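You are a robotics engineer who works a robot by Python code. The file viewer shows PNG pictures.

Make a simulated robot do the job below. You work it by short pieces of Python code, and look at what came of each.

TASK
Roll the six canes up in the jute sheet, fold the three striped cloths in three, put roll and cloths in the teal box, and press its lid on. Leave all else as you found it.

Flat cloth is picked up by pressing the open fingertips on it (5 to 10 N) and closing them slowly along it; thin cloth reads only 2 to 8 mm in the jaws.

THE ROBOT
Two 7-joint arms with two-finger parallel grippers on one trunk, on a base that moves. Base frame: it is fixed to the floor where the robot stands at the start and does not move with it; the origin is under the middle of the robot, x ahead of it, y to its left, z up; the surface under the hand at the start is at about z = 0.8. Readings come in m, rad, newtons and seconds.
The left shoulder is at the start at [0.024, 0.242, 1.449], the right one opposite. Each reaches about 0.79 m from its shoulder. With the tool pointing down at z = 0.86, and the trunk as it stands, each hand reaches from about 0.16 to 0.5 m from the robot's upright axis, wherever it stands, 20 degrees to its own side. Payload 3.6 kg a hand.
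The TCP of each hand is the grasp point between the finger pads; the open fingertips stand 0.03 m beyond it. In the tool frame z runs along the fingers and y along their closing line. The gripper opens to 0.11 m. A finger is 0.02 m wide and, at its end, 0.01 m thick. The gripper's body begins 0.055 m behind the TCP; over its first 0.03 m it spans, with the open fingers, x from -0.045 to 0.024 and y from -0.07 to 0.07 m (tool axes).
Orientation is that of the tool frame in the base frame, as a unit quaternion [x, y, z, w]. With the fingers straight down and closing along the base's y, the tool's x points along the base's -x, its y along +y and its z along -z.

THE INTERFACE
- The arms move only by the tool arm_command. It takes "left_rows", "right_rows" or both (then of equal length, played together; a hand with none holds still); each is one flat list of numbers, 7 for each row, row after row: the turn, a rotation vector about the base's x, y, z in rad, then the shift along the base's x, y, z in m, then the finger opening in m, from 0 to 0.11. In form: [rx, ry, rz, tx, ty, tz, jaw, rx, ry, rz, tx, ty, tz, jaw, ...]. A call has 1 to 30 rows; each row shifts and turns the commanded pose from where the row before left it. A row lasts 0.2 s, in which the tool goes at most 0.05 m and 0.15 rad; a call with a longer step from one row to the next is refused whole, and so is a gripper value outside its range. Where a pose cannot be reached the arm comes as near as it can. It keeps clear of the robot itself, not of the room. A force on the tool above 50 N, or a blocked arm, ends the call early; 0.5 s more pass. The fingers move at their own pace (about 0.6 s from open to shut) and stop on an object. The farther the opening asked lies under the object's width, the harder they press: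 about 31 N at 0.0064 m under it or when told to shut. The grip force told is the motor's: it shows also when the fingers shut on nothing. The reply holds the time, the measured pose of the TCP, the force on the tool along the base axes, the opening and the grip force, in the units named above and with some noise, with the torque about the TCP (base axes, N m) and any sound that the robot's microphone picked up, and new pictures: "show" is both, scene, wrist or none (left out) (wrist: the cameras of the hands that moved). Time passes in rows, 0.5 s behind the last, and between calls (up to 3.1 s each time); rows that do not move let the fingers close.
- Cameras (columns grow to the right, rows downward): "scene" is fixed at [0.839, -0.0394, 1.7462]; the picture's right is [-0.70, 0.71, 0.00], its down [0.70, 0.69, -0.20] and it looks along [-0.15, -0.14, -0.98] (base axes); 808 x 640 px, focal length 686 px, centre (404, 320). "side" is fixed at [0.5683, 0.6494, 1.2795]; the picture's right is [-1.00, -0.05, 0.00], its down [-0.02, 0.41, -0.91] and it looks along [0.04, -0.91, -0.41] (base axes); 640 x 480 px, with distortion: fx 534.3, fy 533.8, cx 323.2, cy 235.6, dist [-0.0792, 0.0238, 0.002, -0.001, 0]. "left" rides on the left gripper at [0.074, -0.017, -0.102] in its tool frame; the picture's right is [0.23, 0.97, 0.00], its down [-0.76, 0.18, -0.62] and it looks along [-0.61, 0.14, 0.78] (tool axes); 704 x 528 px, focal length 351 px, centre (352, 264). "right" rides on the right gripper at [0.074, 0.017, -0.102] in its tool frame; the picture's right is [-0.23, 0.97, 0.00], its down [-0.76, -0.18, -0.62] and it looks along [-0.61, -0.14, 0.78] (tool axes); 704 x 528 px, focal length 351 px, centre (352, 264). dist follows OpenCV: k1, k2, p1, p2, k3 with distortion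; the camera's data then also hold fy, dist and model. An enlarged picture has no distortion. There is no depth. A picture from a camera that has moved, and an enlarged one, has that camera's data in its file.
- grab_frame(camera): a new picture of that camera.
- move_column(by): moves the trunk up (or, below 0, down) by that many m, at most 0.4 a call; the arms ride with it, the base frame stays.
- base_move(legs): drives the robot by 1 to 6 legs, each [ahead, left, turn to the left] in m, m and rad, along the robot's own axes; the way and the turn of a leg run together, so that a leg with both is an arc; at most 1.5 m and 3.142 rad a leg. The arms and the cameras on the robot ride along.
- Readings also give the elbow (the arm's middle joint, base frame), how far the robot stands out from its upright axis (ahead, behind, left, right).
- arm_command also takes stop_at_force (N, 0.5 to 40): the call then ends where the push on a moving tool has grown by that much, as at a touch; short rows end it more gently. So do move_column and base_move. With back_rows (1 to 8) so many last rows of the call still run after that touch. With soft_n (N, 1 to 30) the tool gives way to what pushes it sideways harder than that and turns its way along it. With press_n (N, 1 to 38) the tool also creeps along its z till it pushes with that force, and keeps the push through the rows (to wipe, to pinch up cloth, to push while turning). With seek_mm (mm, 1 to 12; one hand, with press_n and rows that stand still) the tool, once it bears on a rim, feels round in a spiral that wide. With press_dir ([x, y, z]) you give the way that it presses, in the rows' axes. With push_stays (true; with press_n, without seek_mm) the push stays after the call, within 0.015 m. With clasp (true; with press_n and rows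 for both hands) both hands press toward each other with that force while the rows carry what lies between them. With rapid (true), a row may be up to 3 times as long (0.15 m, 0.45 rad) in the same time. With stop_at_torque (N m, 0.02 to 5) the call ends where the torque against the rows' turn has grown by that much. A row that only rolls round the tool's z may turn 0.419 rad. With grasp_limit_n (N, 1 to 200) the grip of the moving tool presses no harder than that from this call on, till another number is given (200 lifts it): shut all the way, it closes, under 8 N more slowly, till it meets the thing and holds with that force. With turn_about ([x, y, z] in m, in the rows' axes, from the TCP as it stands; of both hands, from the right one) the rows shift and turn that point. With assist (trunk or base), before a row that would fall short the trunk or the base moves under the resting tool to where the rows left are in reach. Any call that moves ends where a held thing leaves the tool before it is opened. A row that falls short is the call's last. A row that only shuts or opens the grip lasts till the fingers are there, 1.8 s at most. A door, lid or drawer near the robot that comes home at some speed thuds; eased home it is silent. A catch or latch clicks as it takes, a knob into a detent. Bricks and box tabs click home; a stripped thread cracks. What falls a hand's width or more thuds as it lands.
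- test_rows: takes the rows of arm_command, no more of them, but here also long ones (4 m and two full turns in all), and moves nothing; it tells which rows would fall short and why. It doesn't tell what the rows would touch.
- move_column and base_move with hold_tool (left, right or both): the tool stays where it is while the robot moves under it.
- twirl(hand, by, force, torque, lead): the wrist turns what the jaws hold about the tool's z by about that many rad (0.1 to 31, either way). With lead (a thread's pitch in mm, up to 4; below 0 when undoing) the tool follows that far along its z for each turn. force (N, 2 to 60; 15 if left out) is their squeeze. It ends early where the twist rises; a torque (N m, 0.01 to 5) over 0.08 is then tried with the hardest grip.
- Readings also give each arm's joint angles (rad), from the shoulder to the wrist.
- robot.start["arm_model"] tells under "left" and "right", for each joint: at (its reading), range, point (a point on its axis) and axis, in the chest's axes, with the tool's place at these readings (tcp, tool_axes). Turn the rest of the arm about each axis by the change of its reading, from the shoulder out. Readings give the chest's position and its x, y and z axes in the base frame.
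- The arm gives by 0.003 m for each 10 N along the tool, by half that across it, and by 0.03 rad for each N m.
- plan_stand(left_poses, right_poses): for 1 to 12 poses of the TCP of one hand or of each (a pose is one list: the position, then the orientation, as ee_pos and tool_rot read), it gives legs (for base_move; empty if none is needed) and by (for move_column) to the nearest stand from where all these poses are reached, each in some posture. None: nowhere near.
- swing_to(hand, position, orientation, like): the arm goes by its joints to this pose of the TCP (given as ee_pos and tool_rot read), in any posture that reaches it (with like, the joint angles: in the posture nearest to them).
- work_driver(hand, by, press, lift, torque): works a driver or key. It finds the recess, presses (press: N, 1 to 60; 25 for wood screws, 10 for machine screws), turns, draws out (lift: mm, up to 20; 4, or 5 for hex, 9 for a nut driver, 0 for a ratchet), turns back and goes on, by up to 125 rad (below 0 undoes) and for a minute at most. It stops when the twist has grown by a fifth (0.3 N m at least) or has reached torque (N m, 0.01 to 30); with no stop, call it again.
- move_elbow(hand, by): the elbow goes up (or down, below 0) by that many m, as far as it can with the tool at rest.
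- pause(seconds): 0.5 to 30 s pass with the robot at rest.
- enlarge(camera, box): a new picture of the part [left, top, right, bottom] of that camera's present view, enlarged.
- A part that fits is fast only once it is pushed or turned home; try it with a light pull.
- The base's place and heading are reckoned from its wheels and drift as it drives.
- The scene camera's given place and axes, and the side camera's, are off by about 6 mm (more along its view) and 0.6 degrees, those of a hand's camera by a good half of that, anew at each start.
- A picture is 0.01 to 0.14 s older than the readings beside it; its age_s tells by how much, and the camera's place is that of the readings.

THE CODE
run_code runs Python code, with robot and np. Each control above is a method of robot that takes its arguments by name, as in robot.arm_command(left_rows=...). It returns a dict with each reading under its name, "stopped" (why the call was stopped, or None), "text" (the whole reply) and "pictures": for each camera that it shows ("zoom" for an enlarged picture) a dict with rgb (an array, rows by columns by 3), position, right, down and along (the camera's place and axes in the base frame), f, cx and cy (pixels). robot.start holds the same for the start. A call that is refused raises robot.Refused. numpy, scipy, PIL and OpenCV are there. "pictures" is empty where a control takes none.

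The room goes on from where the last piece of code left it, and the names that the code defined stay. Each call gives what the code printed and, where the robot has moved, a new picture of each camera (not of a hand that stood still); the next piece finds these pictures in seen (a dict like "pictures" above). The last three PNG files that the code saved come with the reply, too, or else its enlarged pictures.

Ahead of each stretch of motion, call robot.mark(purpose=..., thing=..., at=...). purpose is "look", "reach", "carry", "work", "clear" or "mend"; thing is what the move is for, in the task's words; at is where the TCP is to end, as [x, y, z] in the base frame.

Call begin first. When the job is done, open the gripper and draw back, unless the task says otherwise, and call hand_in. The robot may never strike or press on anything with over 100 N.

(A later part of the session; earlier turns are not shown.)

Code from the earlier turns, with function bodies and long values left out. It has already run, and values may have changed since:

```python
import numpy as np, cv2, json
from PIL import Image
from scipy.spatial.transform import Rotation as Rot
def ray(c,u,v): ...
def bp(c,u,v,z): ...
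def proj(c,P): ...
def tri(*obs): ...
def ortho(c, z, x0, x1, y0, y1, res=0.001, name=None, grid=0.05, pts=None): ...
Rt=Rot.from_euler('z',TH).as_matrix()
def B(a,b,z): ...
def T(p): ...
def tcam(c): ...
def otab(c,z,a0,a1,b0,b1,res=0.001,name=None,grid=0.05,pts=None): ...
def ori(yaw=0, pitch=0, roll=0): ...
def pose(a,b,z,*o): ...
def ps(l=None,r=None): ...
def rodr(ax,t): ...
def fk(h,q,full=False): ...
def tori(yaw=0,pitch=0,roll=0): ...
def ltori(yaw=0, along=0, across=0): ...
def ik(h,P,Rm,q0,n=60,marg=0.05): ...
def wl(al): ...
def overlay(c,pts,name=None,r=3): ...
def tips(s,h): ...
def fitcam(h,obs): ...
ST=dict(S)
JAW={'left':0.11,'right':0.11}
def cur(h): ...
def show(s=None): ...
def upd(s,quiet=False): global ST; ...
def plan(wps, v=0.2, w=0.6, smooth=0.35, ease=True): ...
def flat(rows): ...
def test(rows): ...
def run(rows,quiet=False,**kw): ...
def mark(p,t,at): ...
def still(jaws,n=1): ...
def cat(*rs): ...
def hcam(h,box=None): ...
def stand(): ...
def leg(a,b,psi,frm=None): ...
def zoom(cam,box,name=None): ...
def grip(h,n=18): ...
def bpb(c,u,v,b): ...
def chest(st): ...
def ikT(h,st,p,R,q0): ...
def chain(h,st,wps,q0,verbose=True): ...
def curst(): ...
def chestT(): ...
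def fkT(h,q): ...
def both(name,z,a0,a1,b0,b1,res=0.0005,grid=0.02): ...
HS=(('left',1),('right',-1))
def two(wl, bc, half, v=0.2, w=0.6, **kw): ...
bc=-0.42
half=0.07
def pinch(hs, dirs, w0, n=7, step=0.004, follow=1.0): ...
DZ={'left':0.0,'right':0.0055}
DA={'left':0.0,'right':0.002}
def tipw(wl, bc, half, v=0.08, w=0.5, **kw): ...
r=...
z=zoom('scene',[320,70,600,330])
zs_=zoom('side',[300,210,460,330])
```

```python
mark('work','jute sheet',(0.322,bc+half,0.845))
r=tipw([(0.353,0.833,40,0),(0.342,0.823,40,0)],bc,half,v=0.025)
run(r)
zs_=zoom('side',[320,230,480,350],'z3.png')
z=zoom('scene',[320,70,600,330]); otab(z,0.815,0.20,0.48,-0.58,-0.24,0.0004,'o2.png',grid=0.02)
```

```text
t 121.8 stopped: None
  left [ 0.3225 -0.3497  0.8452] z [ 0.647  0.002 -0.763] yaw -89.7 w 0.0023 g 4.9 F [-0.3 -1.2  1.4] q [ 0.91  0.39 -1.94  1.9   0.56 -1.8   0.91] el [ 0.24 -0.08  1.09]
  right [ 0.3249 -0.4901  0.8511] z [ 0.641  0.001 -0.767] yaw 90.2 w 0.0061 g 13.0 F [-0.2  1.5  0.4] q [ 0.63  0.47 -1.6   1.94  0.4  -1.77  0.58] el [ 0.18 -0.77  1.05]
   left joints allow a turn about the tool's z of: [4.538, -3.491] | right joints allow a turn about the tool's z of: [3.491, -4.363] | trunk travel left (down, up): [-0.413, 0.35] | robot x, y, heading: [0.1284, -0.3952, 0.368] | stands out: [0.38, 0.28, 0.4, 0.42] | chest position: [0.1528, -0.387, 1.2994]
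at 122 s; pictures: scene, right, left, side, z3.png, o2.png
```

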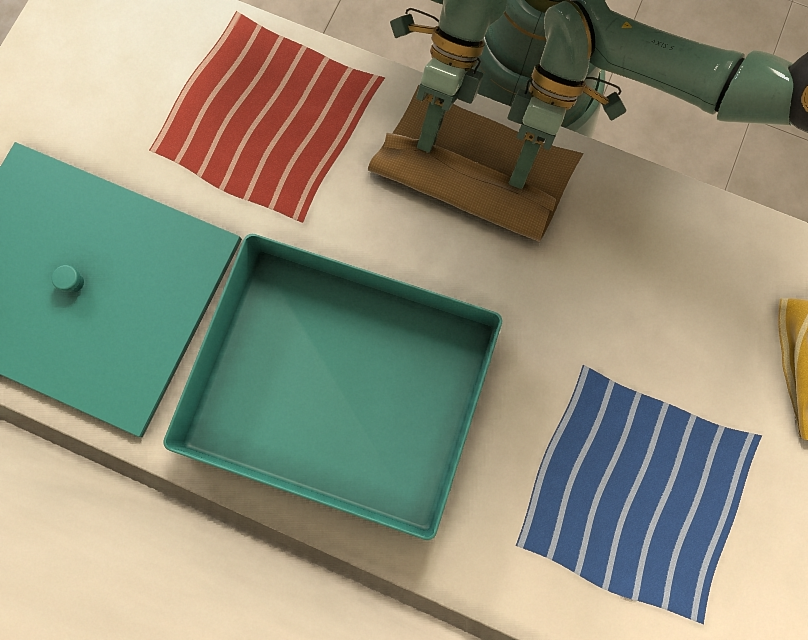

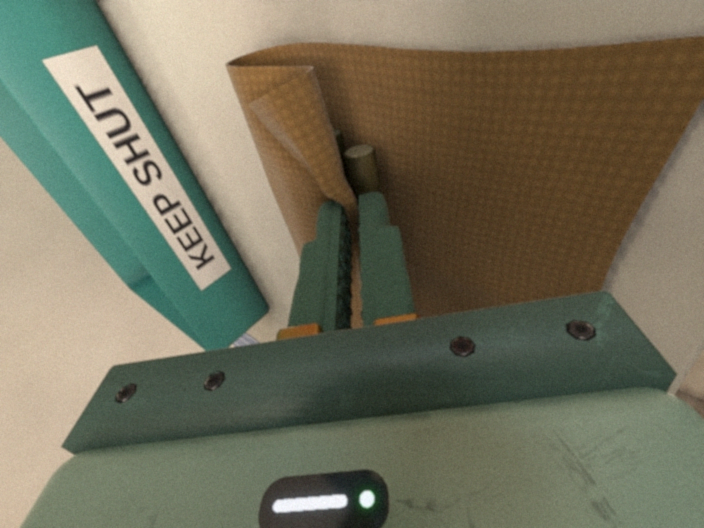

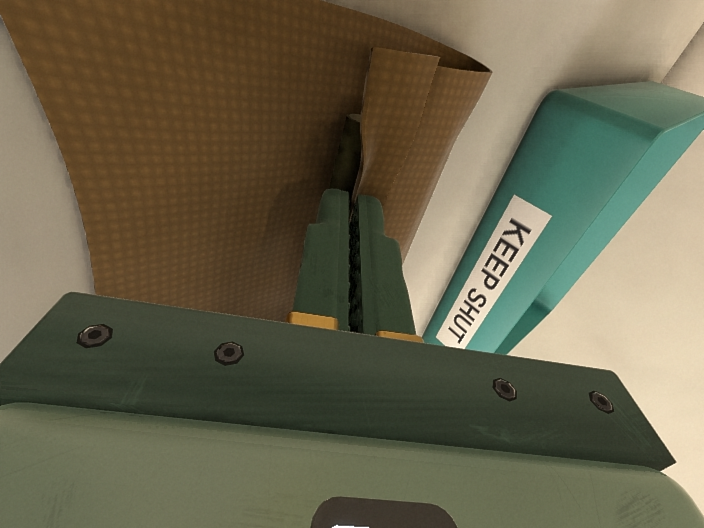

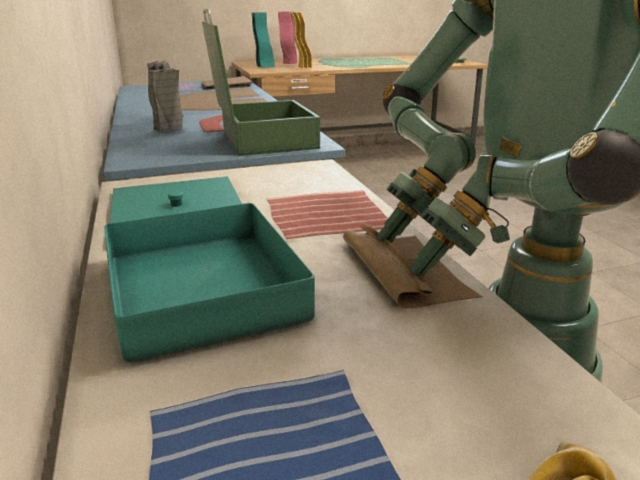

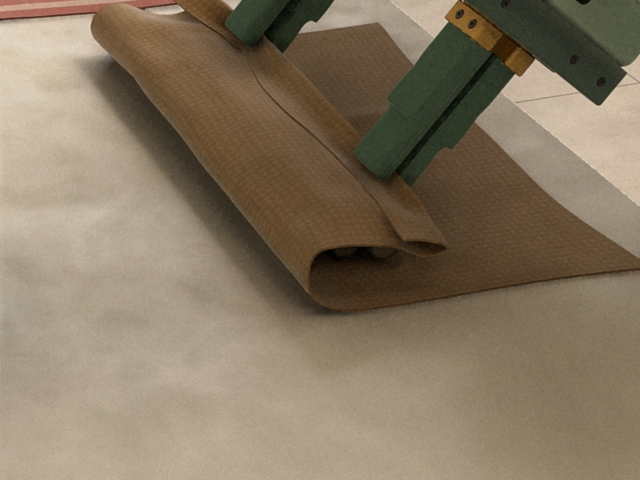

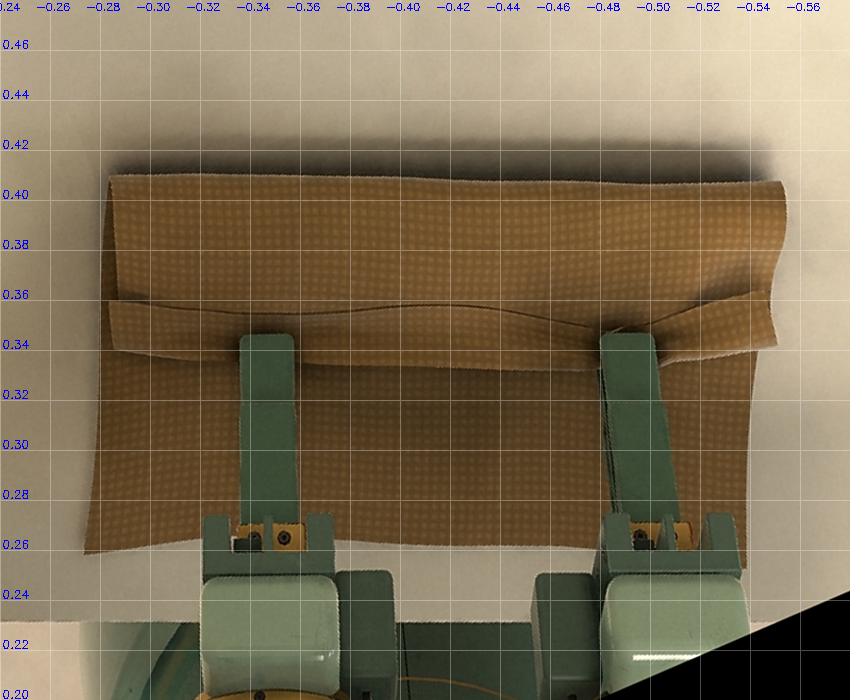

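```python
mark('clear','jute sheet',(0.31,bc+half,0.87))
r1=tipw([(0.343,0.824,40,0.02)],bc,half,ease=False); 
run(cat(r1,still({'left':0.02,'right':0.02},2)),quiet=True)
mark('reach','jute sheet',(0.378,bc+half,0.89))
r=tipw([(0.322,0.848,40,0.024,0.05),(0.335,0.872,25,0.06),(0.378,0.862,0,0.08)],bc,half,v=0.1,w=0.6)
run(r)
zs_=zoom('side',[330,240,460,340],'z3.png')
z=zoom('scene',[320,70,600,330]); otab(z,0.815,0.20,0.48,-0.58,-0.24,0.0004,'o2.png',grid=0.02)
```

```text
t 125.3 stopped: None
  left [ 0.3784 -0.3498  0.8928] z [-0.005 -0.003 -1.   ] yaw -90.5 w 0.0785 g 0.1 F [-0.6  0.1  0.8] q [ 1.13  0.38 -1.62  1.64  1.58 -1.65  0.24] el [ 0.28 -0.08  1.15]
  right [ 0.3796 -0.4895  0.8982] z [ 0.003 -0.001 -1.   ] yaw 90.3 w 0.0811 g 0.0 F [-0.2  0.1 -0.3] q [ 0.84  0.36 -1.22  1.67  1.5  -2.    0.23] el [ 0.24 -0.74  1.09]
   left joints allow a turn about the tool's z of: [3.142, -2.618] | right joints allow a turn about the tool's z of: [2.793, -3.142] | trunk travel left (down, up): [-0.413, 0.35] | robot x, y, heading: [0.1284, -0.3952, 0.368] | stands out: [0.46, 0.28, 0.39, 0.4] | chest position: [0.1529, -0.3868, 1.2996]
at 125 s; pictures: scene, right, left, side, z3.png, o2.png
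```

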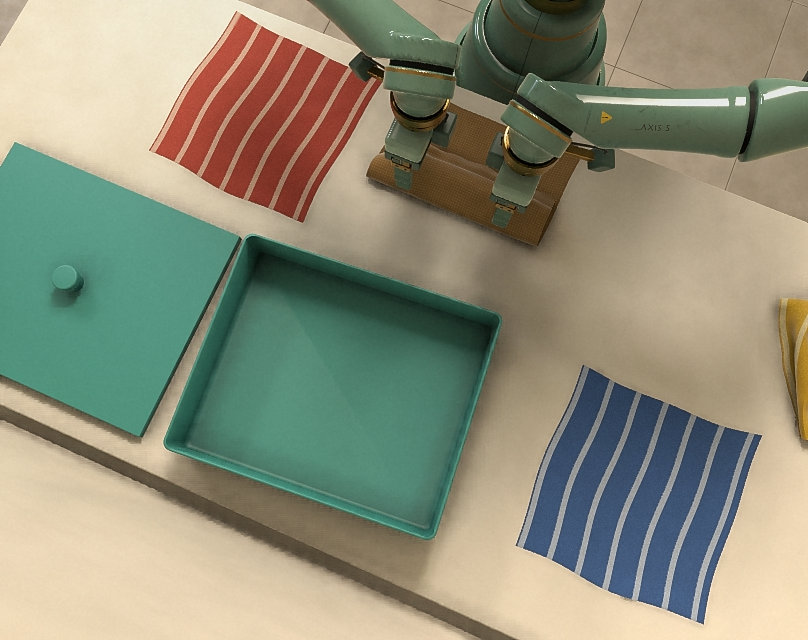

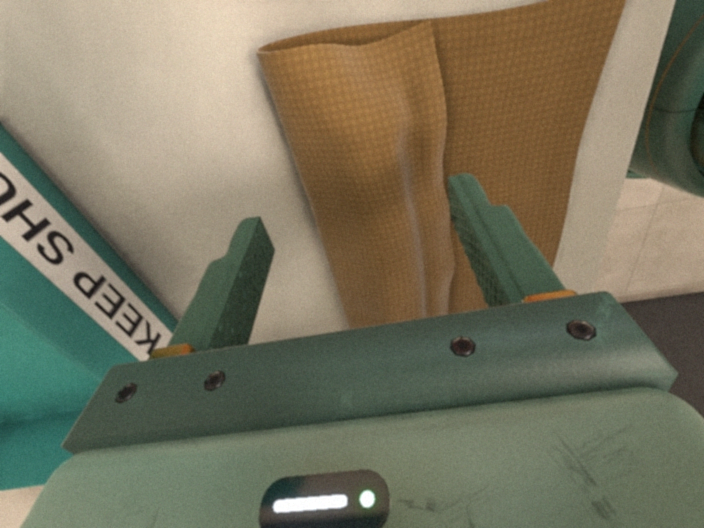

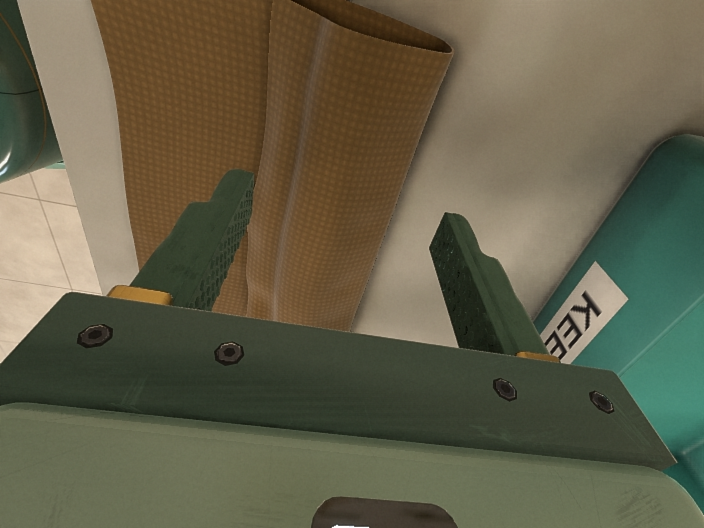

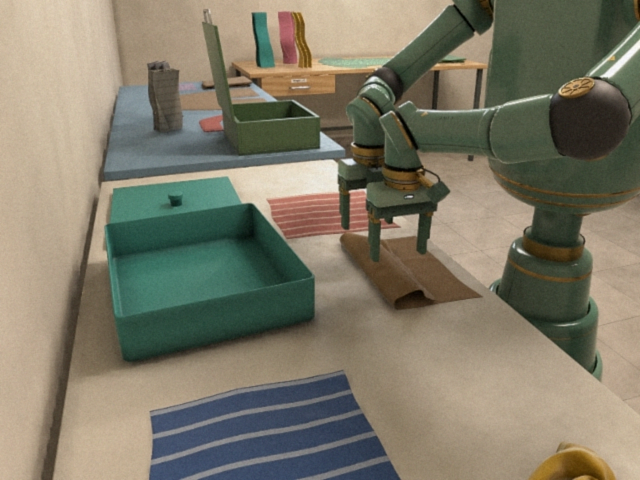

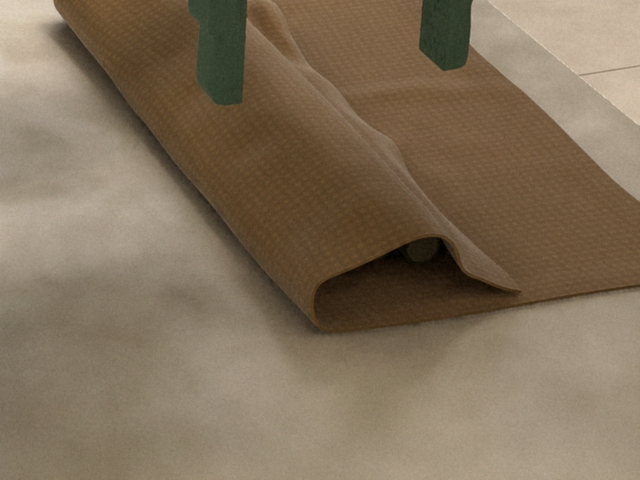

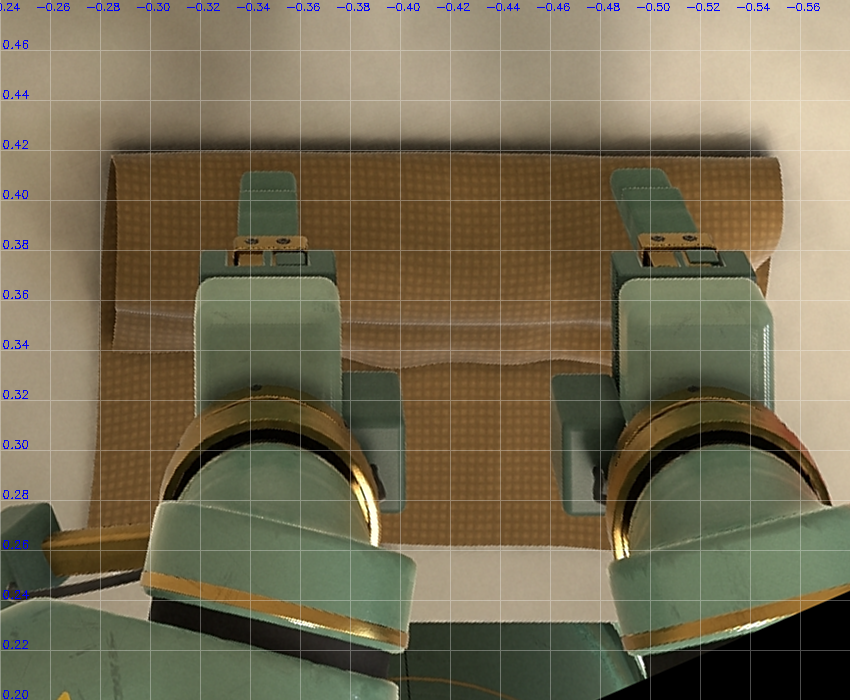

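```python
mark('reach','jute sheet',(0.381,bc+half,0.832))
run(tipw([(0.381,0.8025,0,0.08)],bc,half,v=0.05),quiet=True)
print(ST['left_wrist_force'],ST['right_wrist_force'])
mark('work','jute sheet',(0.381,bc+half,0.832))
r={h:np.array([[0,0,0,0,0,0,w] for w in list(np.arange(0.076,0.035,-0.004))+[0.036]*2]) for h in ('left','right')}
run(r,grasp_limit_n=12)
zs_=zoom('side',[330,240,460,340],'z3.png')
z=zoom('scene',[320,70,600,330]); otab(z,0.815,0.20,0.48,-0.58,-0.24,0.0004,'o2.png',grid=0.02)
```

```text
[-0.3, -0.1, 1.0] [-0.2, 0.0, 0.5]
t 130.8 stopped: None
  left [ 0.3807 -0.3501  0.8324] z [-0.004 -0.001 -1.   ] yaw -90.1 w 0.06 g 11.8 F [-2.2 -0.1  2.2] q [ 1.02  0.33 -1.63  1.47  1.44 -1.52  0.11] el [ 0.27 -0.1   1.12]
  right [ 0.3835 -0.4911  0.8377] z [-0.001  0.002 -1.   ] yaw 89.9 w 0.0599 g 11.6 F [-3.2  0.1  1. ] q [ 0.76  0.32 -1.23  1.49  1.32 -1.81  0.05] el [ 0.23 -0.73  1.07]
   left joints allow a turn about the tool's z of: [3.142, -2.967] | right joints allow a turn about the tool's z of: [3.316, -3.142] | trunk travel left (down, up): [-0.413, 0.35] | robot x, y, heading: [0.1284, -0.3952, 0.368] | stands out: [0.46, 0.28, 0.38, 0.39] | chest position: [0.1527, -0.387, 1.2996]
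at 131 s; pictures: scene, right, left, side, z3.png, o2.png
```

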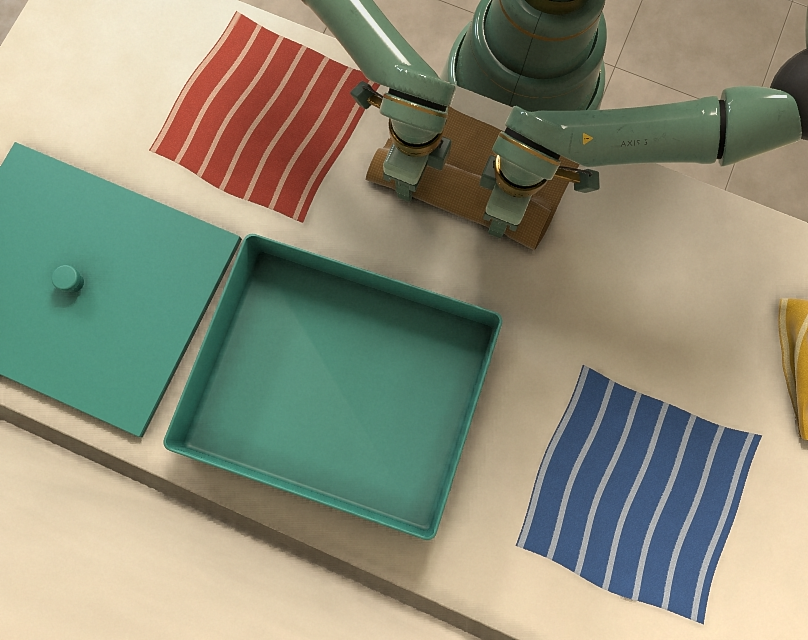

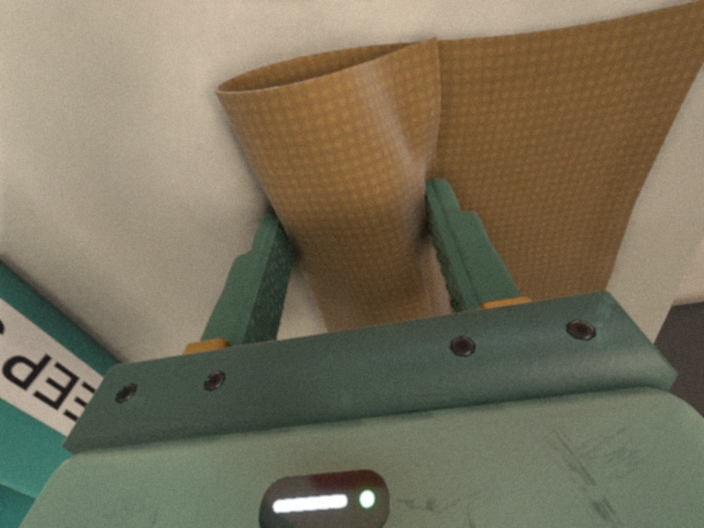

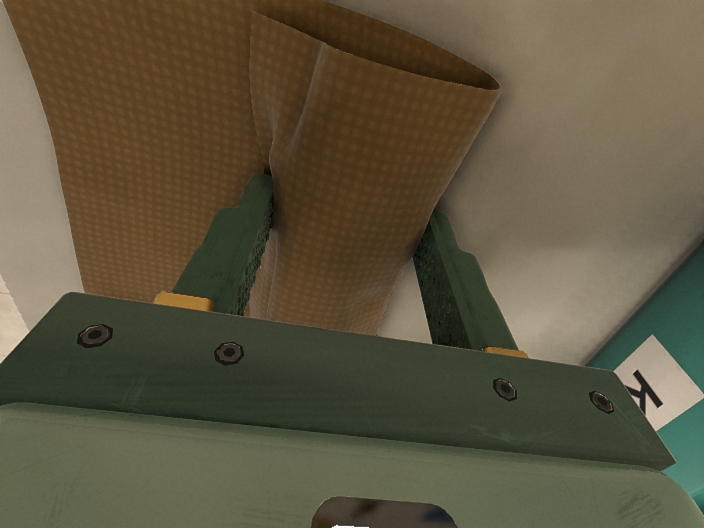

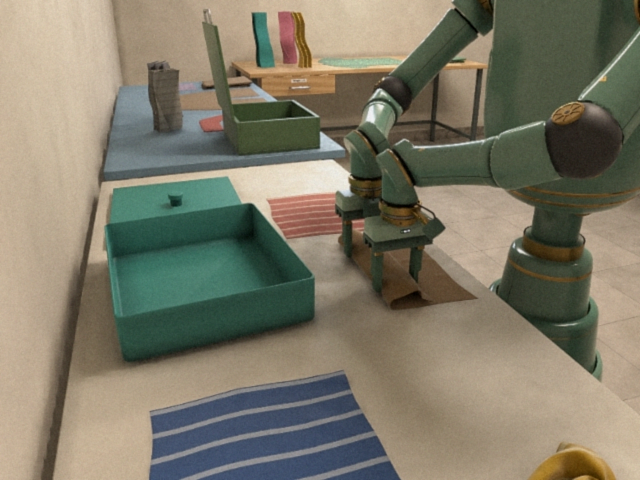

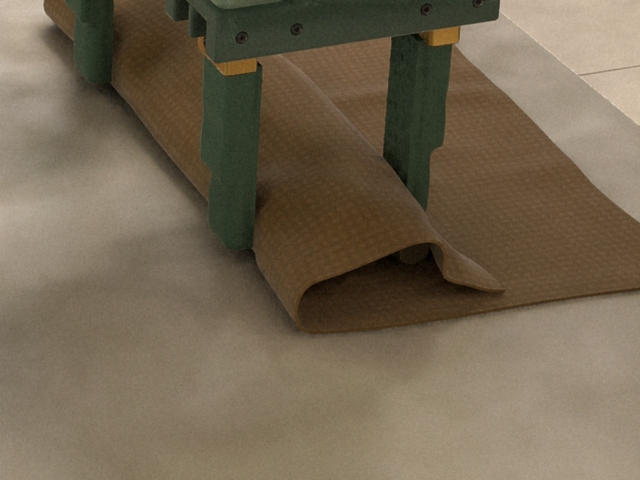

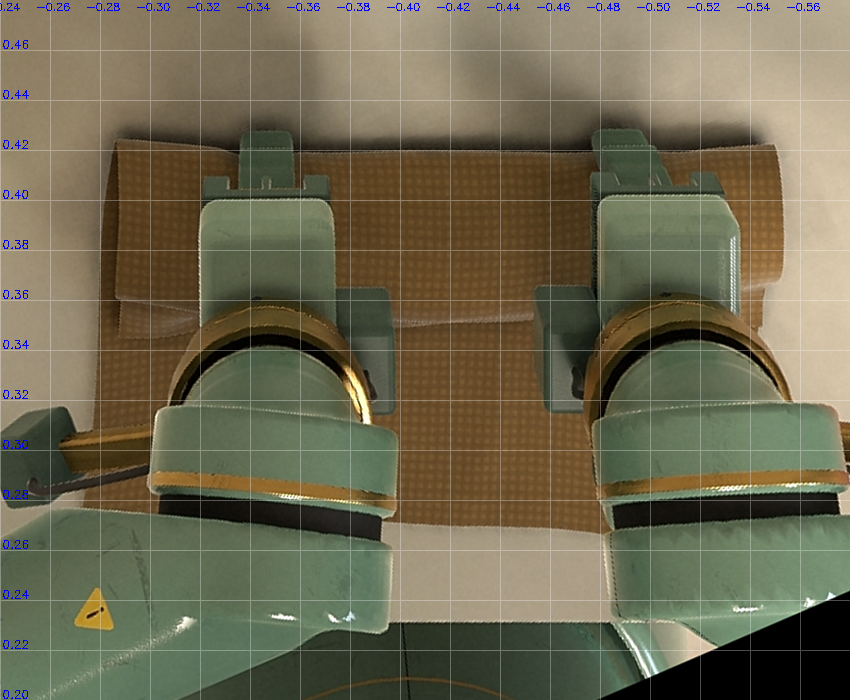

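```python
def pv(h,ap,zp,th,w,jaw,*sp):
    # pose with the near finger's outer tip corner at (ap,zp), lean th, true opening w
    sg=dict(HS)[h]; t=np.radians(th); u=np.array([np.cos(t),0,np.sin(t)]); zd=np.array([np.sin(t),0,-np.cos(t)])
    return (np.array([ap+DA[h],bc+sg*half,zp+DZ[h]])+(w/2+0.01)*u-0.03*zd,tori(-90*sg,th),jaw)+sp
ths=[10,20,30,40,50,62]
W={h:[pv(h,0.341+0.045*t/62,0.8025+0.003*min(1,t/20),t,0.06,0.036) for t in ths] for h in ('left','right')}
r=plan(W,v=0.05,w=0.4); print(len(r['left']),test(r))
```

```text
16 every row is in reach
at 135 s; pictures: scene, side
```

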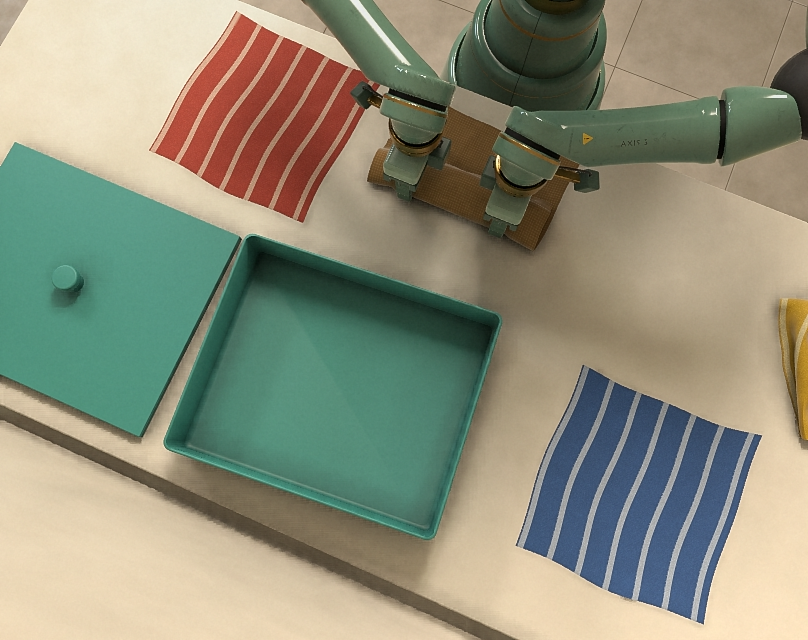

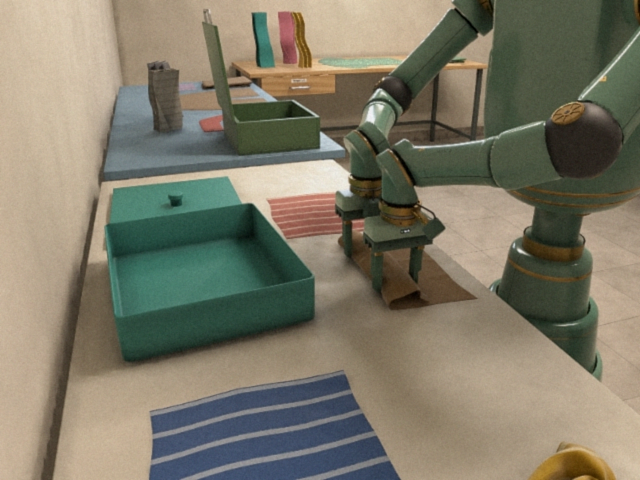

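```python
ths=[10,20,30,40,50,58,65]
W={h:[pv(h,0.341+0.05*t/65,0.8025+0.003*min(1,t/20),t,0.06,0.036) for t in ths] for h in ('left','right')}
r=plan(W,v=0.05,w=0.4); t=test(r); print(t)
if 'every row' in t:
    mark('work','jute sheet',W['left'][-1][0])
    run(r)
    zs_=zoom('side',[320,230,450,330],'z3.png')
    zoom('scene',[340,100,580,290],'z1.png')
```

```text
every row is in reach
t 141.6 stopped: None
  left [ 0.3806 -0.3499  0.8537] z [ 0.907  0.003 -0.421] yaw -89.8 w 0.0599 g 11.1 F [-1.2  0.2 -1.2] q [ 0.77  0.36 -1.88  1.68  0.04 -1.79  0.94] el [ 0.21 -0.09  1.06]
  right [ 0.3822 -0.4893  0.8604] z [ 0.907 -0.003 -0.422] yaw 89.8 w 0.0599 g 11.4 F [-1.8  0.5 -3.1] q [ 0.52  0.42 -1.54  1.71 -0.21 -1.6   0.63] el [ 0.15 -0.76  1.03]
   left joints allow a turn about the tool's z of: [4.538, -3.142] | right joints allow a turn about the tool's z of: [3.316, -4.538] | trunk travel left (down, up): [-0.413, 0.35] | robot x, y, heading: [0.1284, -0.3952, 0.368] | stands out: [0.45, 0.28, 0.39, 0.4] | chest position: [0.1529, -0.3869, 1.2997]
at 142 s; pictures: scene, right, left, side, z3.png, z1.png
```

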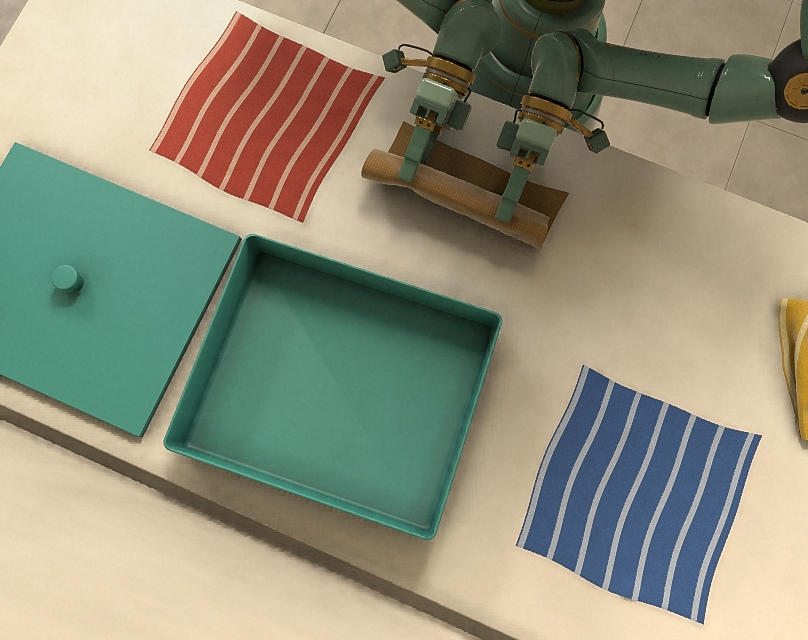

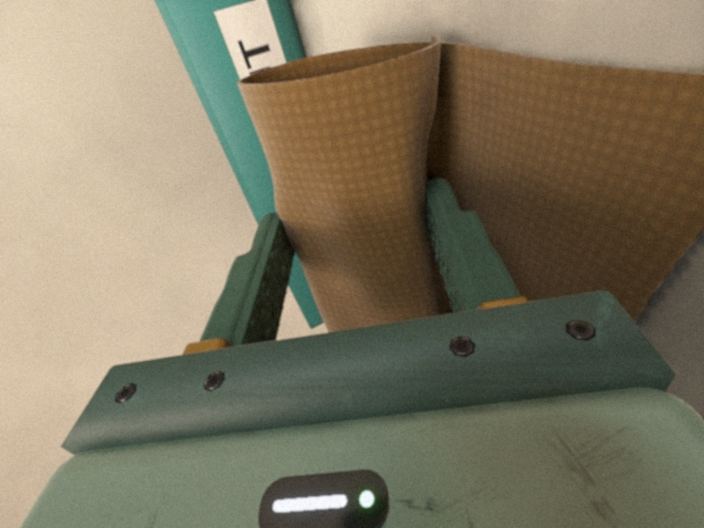

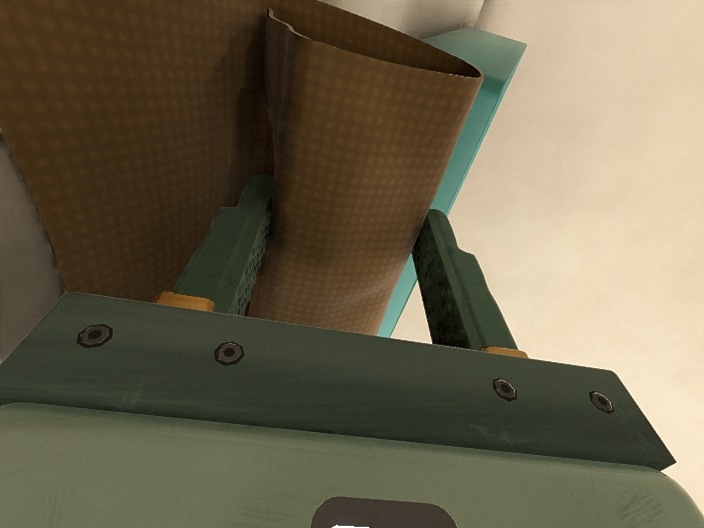

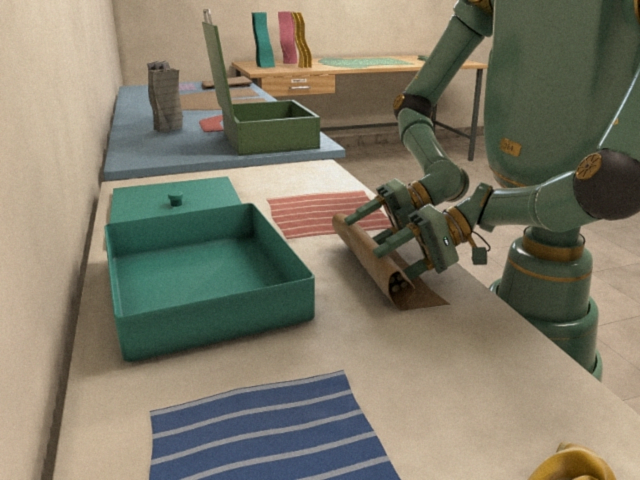

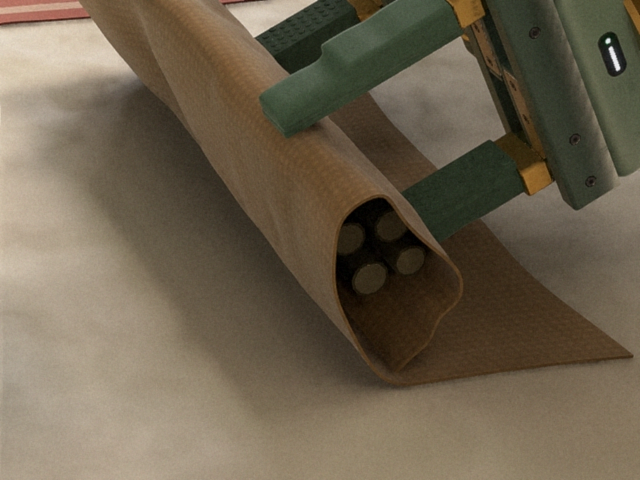

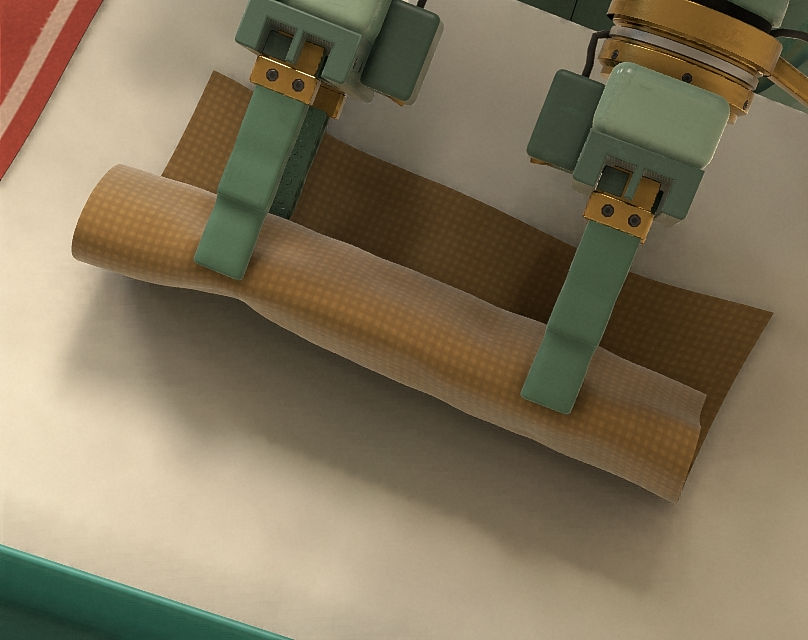

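```python
def tp(h,a,z,th,jaw,*sp,b=None):
    sg=dict(HS)[h]; R=tori(-90*sg,th)
    return (np.array([a+DA[h],bc+sg*half if b is None else b,z+DZ[h]])-R.apply([0,0,0.03]),R,jaw)+sp
def tipnow(h):
    p,R=cur(h); return p+R.apply([0,0,0.03])-np.array([DA[h],0,DZ[h]])
u65=np.array([np.cos(np.radians(65)),0,np.sin(np.radians(65))]); z65=np.array([u65[2],0,-u65[0]])
def regrip_path(h):
    t0=tipnow(h); t1=t0+0.003*u65; t2=t1-0.045*z65
    JAW[h]=0.062
    return plan({h:[tp(h,t1[0],t1[2],65,0.074,0.008),tp(h,t2[0],t2[2],65,0.076,0.06),tp(h,0.375,0.915,35,0.065,0.12),tp(h,0.425,0.905,-25,0.055,0.12)]},v=0.1,w=0.65)
r=regrip_path('right'); t=test(r); print(len(r['right']),t)
if 'every row' in t:
    mark('reach','jute sheet',(0.40,bc-half,0.85))
    run(r)
    zs_=zoom('side',[320,210,470,330],'z3.png')
```

```text
20 every row is in reach
t 149.8 stopped: None
  left [ 0.3807 -0.3498  0.8533] z [ 0.907  0.004 -0.421] yaw -89.8 w 0.0601 g 11.6 F [ 0.2  0.2 -1. ] q [ 0.77  0.35 -1.88  1.67  0.04 -1.79  0.94] el [ 0.21 -0.09  1.06]
  right [ 0.4396 -0.49    0.9376] z [-0.423  0.002 -0.906] yaw 90.1 w 0.0552 g 0.0 F [-0.3  0.1 -0.1] q [ 0.99  0.07 -0.94  0.98  2.01 -2.5   0.15] el [ 0.28 -0.66  1.12]
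   right joints allow a turn about the tool's z of: [3.491, -3.316] | trunk travel left (down, up): [-0.413, 0.35] | robot x, y, heading: [0.1284, -0.3952, 0.368] | stands out: [0.59, 0.28, 0.39, 0.32] | chest position: [0.1529, -0.3867, 1.2999]
at 150 s; pictures: scene, right, side, z3.png
```

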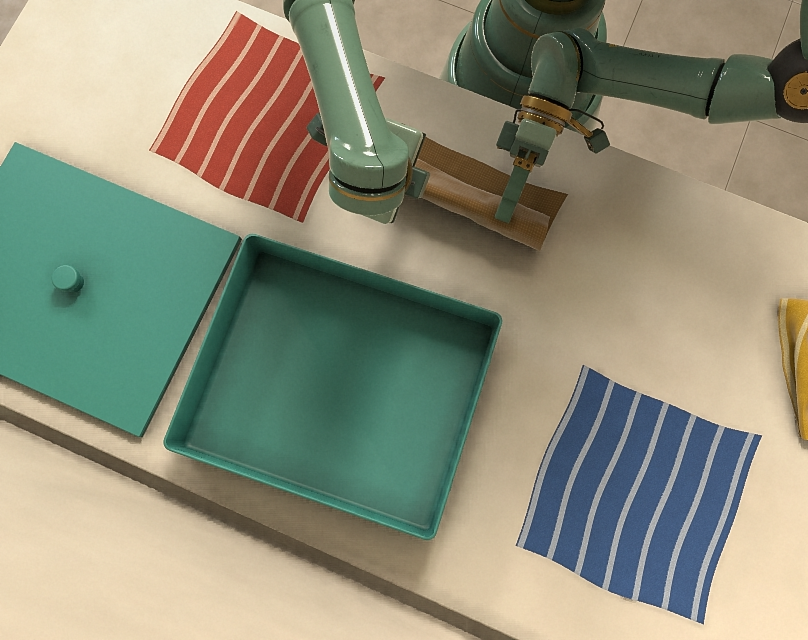

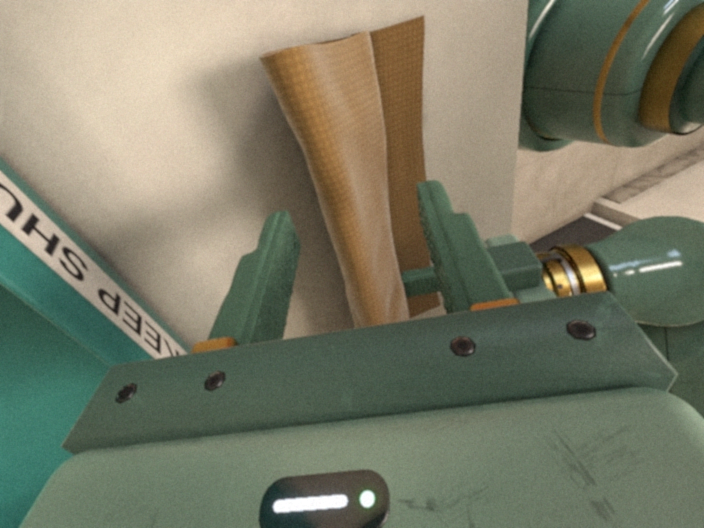

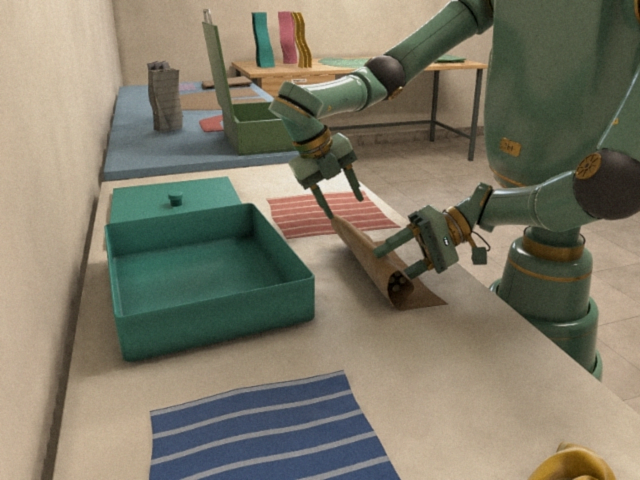

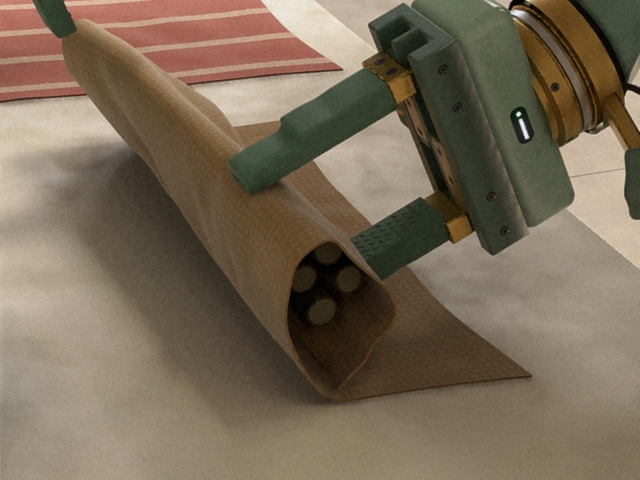

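```python
def planeview(h,d,name=None,res=0.0004,X=(-0.08,0.1),Y=(-0.08,0.08)):
    # picture of the plane d beyond the fingertips, in tool x (up) and y (right)
    c=hcam(h); p=Rt@cur(h)[0]; R=Rot.from_quat(ST[h+'_tool_rot'])
    xs=np.arange(X[1],X[0],-res); ys=np.arange(Y[0],Y[1],res); A,Bq=np.meshgrid(xs,ys,indexing='ij')
    P=p+R.apply(np.stack([A.ravel(),Bq.ravel(),np.full(A.size,0.03+d)],-1)); uv=proj(c,P).reshape(*A.shape,2).astype(np.float32)
    im=cv2.remap(np.ascontiguousarray(c['rgb']),uv[...,0],uv[...,1],cv2.INTER_CUBIC); ov=im.copy()
    for y in np.arange(-0.08,0.081,0.01): q=int((y-Y[0])/res); cv2.line(ov,(q,0),(q,im.shape[0]),(255,255,255) if abs(y)>1e-6 else (255,0,0),1)
    for x in (-0.01,0.01): q=int((X[1]-x)/res); cv2.line(ov,(0,q),(im.shape[1],q),(255,0,0),1)
    im=cv2.addWeighted(im,0.65,ov,0.35,0)
    if name: Image.fromarray(im).save(name)
    return im
Image.fromarray(np.hstack([planeview('right',d) for d in (0.045,0.07)])).save('o1.png')
print(cur('right')[1].apply([0,1,0]))
```

```text
[-0.90590784 -0.00375707  0.42345823]
at 153 s; pictures: o1.png
```

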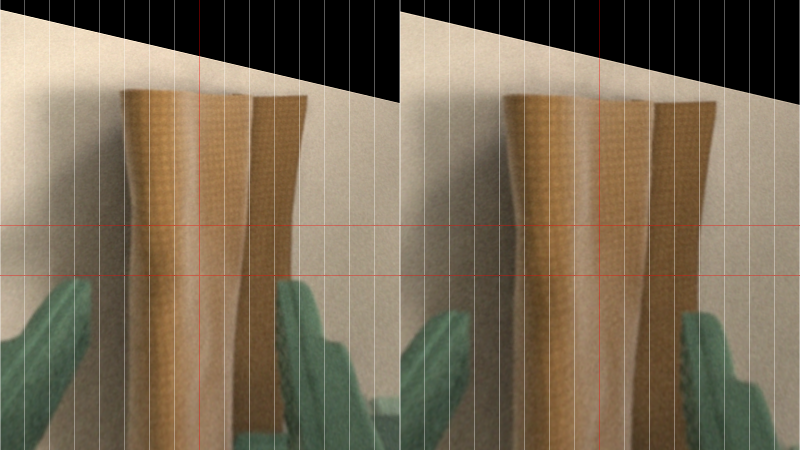

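```python
mark('reach','jute sheet',(0.408,bc-half,0.855))
r=plan({'right':[tp('right',0.4255,0.895,-25,0.063),tp('right',0.393,0.8235,-25,0.063)]},v=0.06)
run(r,quiet=True); print(ST['right_wrist_force'])
run({'right':np.array([[0,0,0,0,0,0,w] for w in list(np.arange(0.058,0.014,-0.005))+[0.014]*2])},grasp_limit_n=12)
zs_=zoom('side',[320,210,470,330],'z3.png')
```

```text
[-0.2, -0.1, -0.1]
t 164.8 stopped: None
  left [ 0.3802 -0.3494  0.8535] z [ 0.906  0.003 -0.423] yaw -89.9 w 0.0604 g 12.1 F [-2.2  2.4 -1.7] q [ 0.77  0.36 -1.88  1.68  0.04 -1.79  0.94] el [ 0.21 -0.09  1.06]
  right [ 0.4086 -0.4907  0.8556] z [-0.418  0.    -0.908] yaw 89.4 w 0.0181 g 11.1 F [ 1.7 -1.9 -0.1] q [ 0.84  0.05 -0.92  0.92  1.69 -2.25 -0.08] el [ 0.25 -0.65  1.09]
   right joints allow a turn about the tool's z of: [3.142, -2.793] | trunk travel left (down, up): [-0.413, 0.35] | robot x, y, heading: [0.1284, -0.3952, 0.368] | stands out: [0.56, 0.28, 0.39, 0.31] | chest position: [0.1529, -0.3869, 1.2999]
at 165 s; pictures: scene, right, side, z3.png
```

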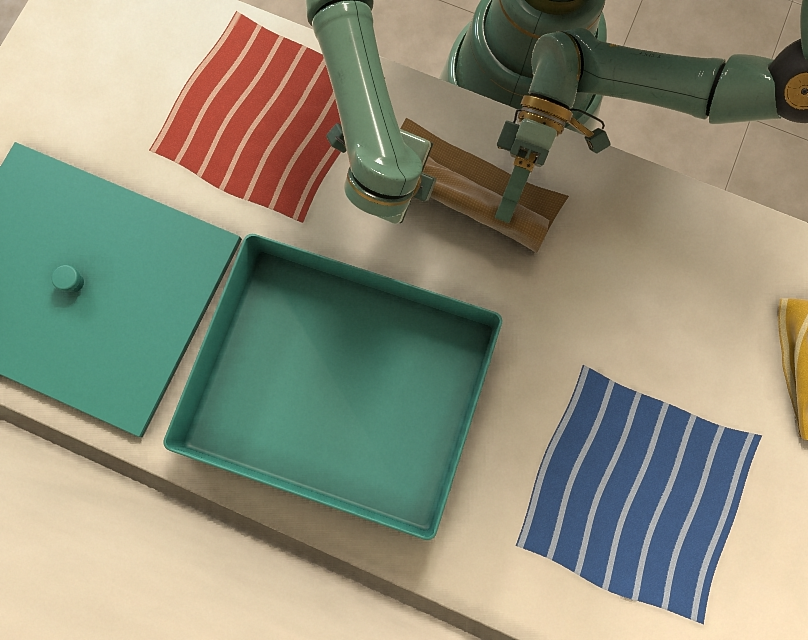

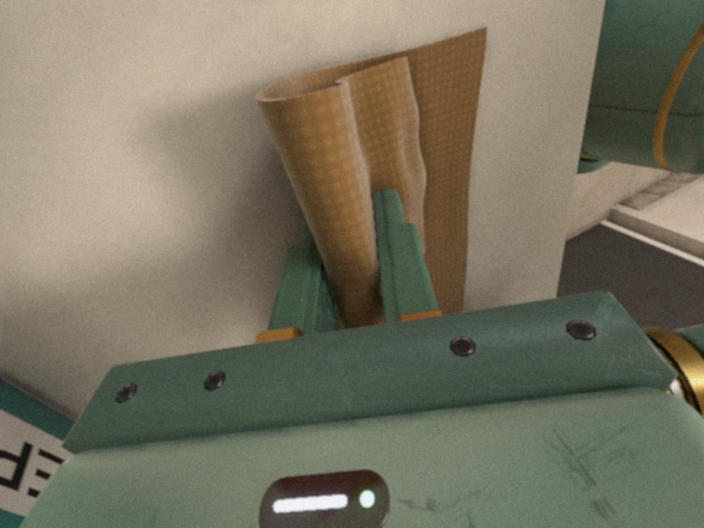

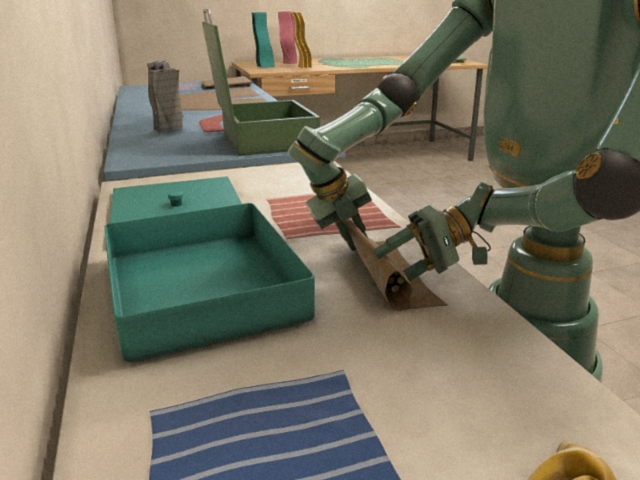

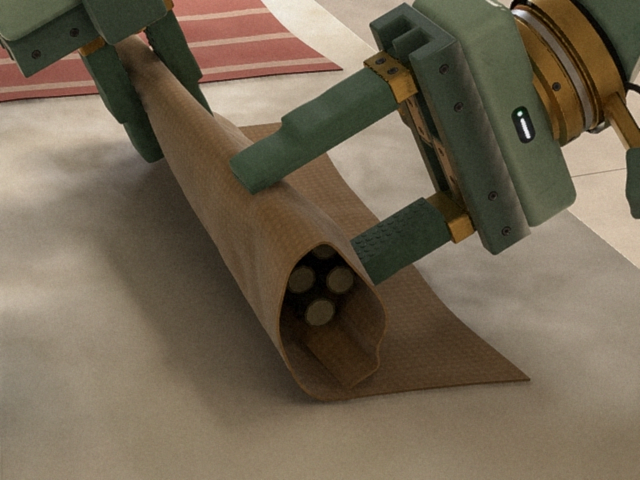

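```python
zoom('right',[220,10,520,235],'z1.png')
zoom('left',[120,0,560,330],'z2.png')
a=zoom('side',[370,255,450,315]); im=(np.clip((a['rgb']/255.)**0.55,0,1)*255).astype(np.uint8); Image.fromarray(im).save('z3.png')
```

```text
at 169 s; pictures: z1.png, z2.png, z3.png
```

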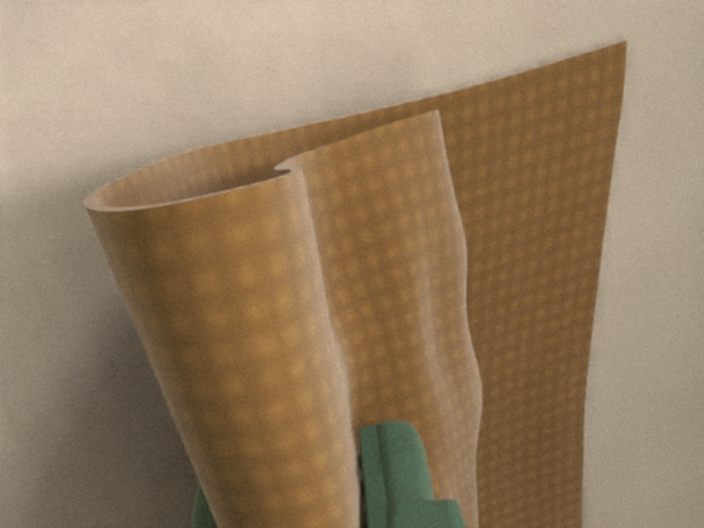

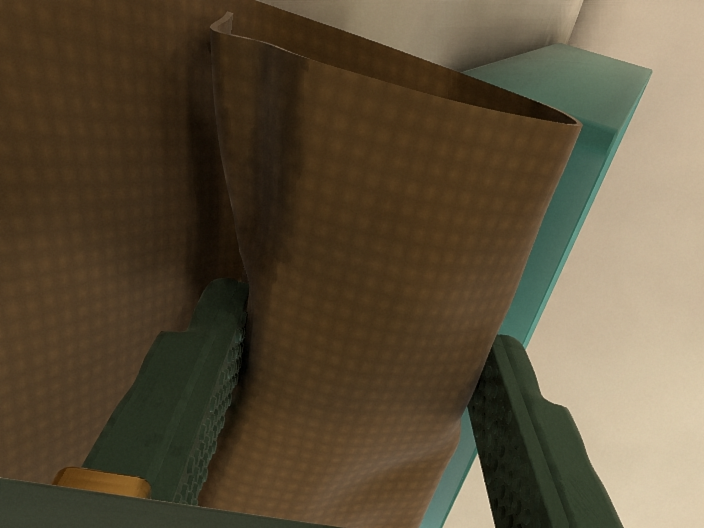

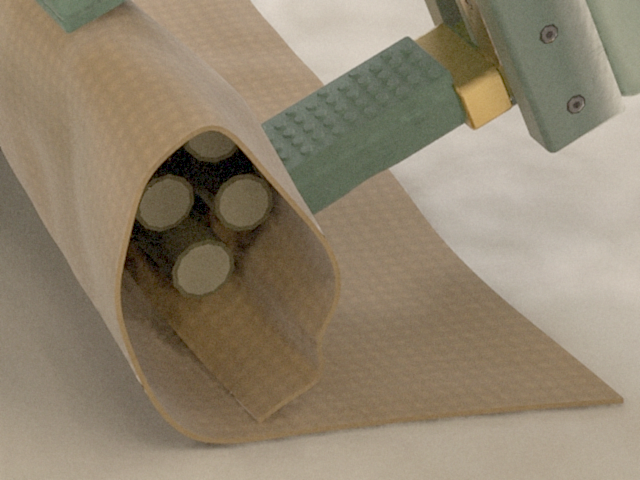

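```python
t0=tipnow('left'); t1=t0+0.003*u65; t2=t1-0.047*z65; JAW['left']=0.062
r=plan({'left':[tp('left',t1[0],t1[2],65,0.074,0.008),tp('left',t2[0],t2[2],65,0.076,0.04),tp('left',0.365,0.912,35,0.085,0.12),tp('left',0.39,0.895,0,0.095,0.12)]},v=0.1,w=0.65)
t=test(r); print(t)
if 'every row' in t:
    mark('reach','jute sheet',(0.39,bc+half,0.835))
    run(r)
    def bright(c,name,g=0.6): Image.fromarray((np.clip((c['rgb']/255.)**g,0,1)*255).astype(np.uint8)).save(name)
    zs_=zoom('side',[360,245,460,320]); bright(zs_,'z3.png')
    both('o1.png',0.81,0.28,0.48,-0.58,-0.26,res=0.0004,grid=0.02)
```

```text
every row is in reach
t 177.3 stopped: None
  left [ 0.3905 -0.3506  0.9249] z [ 0.003 -0.001 -1.   ] yaw -89.8 w 0.096 g 0.0 F [-0.2  0.4  0.4] q [ 0.98  0.37 -1.33  1.67  1.61 -1.96  0.29] el [ 0.27 -0.09  1.12]
  right [ 0.4081 -0.4903  0.8553] z [-0.419  0.001 -0.908] yaw 89.6 w 0.0178 g 10.5 F [ 0.1 -0.  -0.2] q [ 0.83  0.05 -0.92  0.92  1.69 -2.25 -0.09] el [ 0.25 -0.65  1.09]
   left joints allow a turn about the tool's z of: [3.142, -2.618] | trunk travel left (down, up): [-0.413, 0.35] | robot x, y, heading: [0.1284, -0.3952, 0.368] | stands out: [0.56, 0.28, 0.39, 0.31] | chest position: [0.1529, -0.3869, 1.2999]
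at 177 s; pictures: scene, left, side, z3.png, o1.png
```

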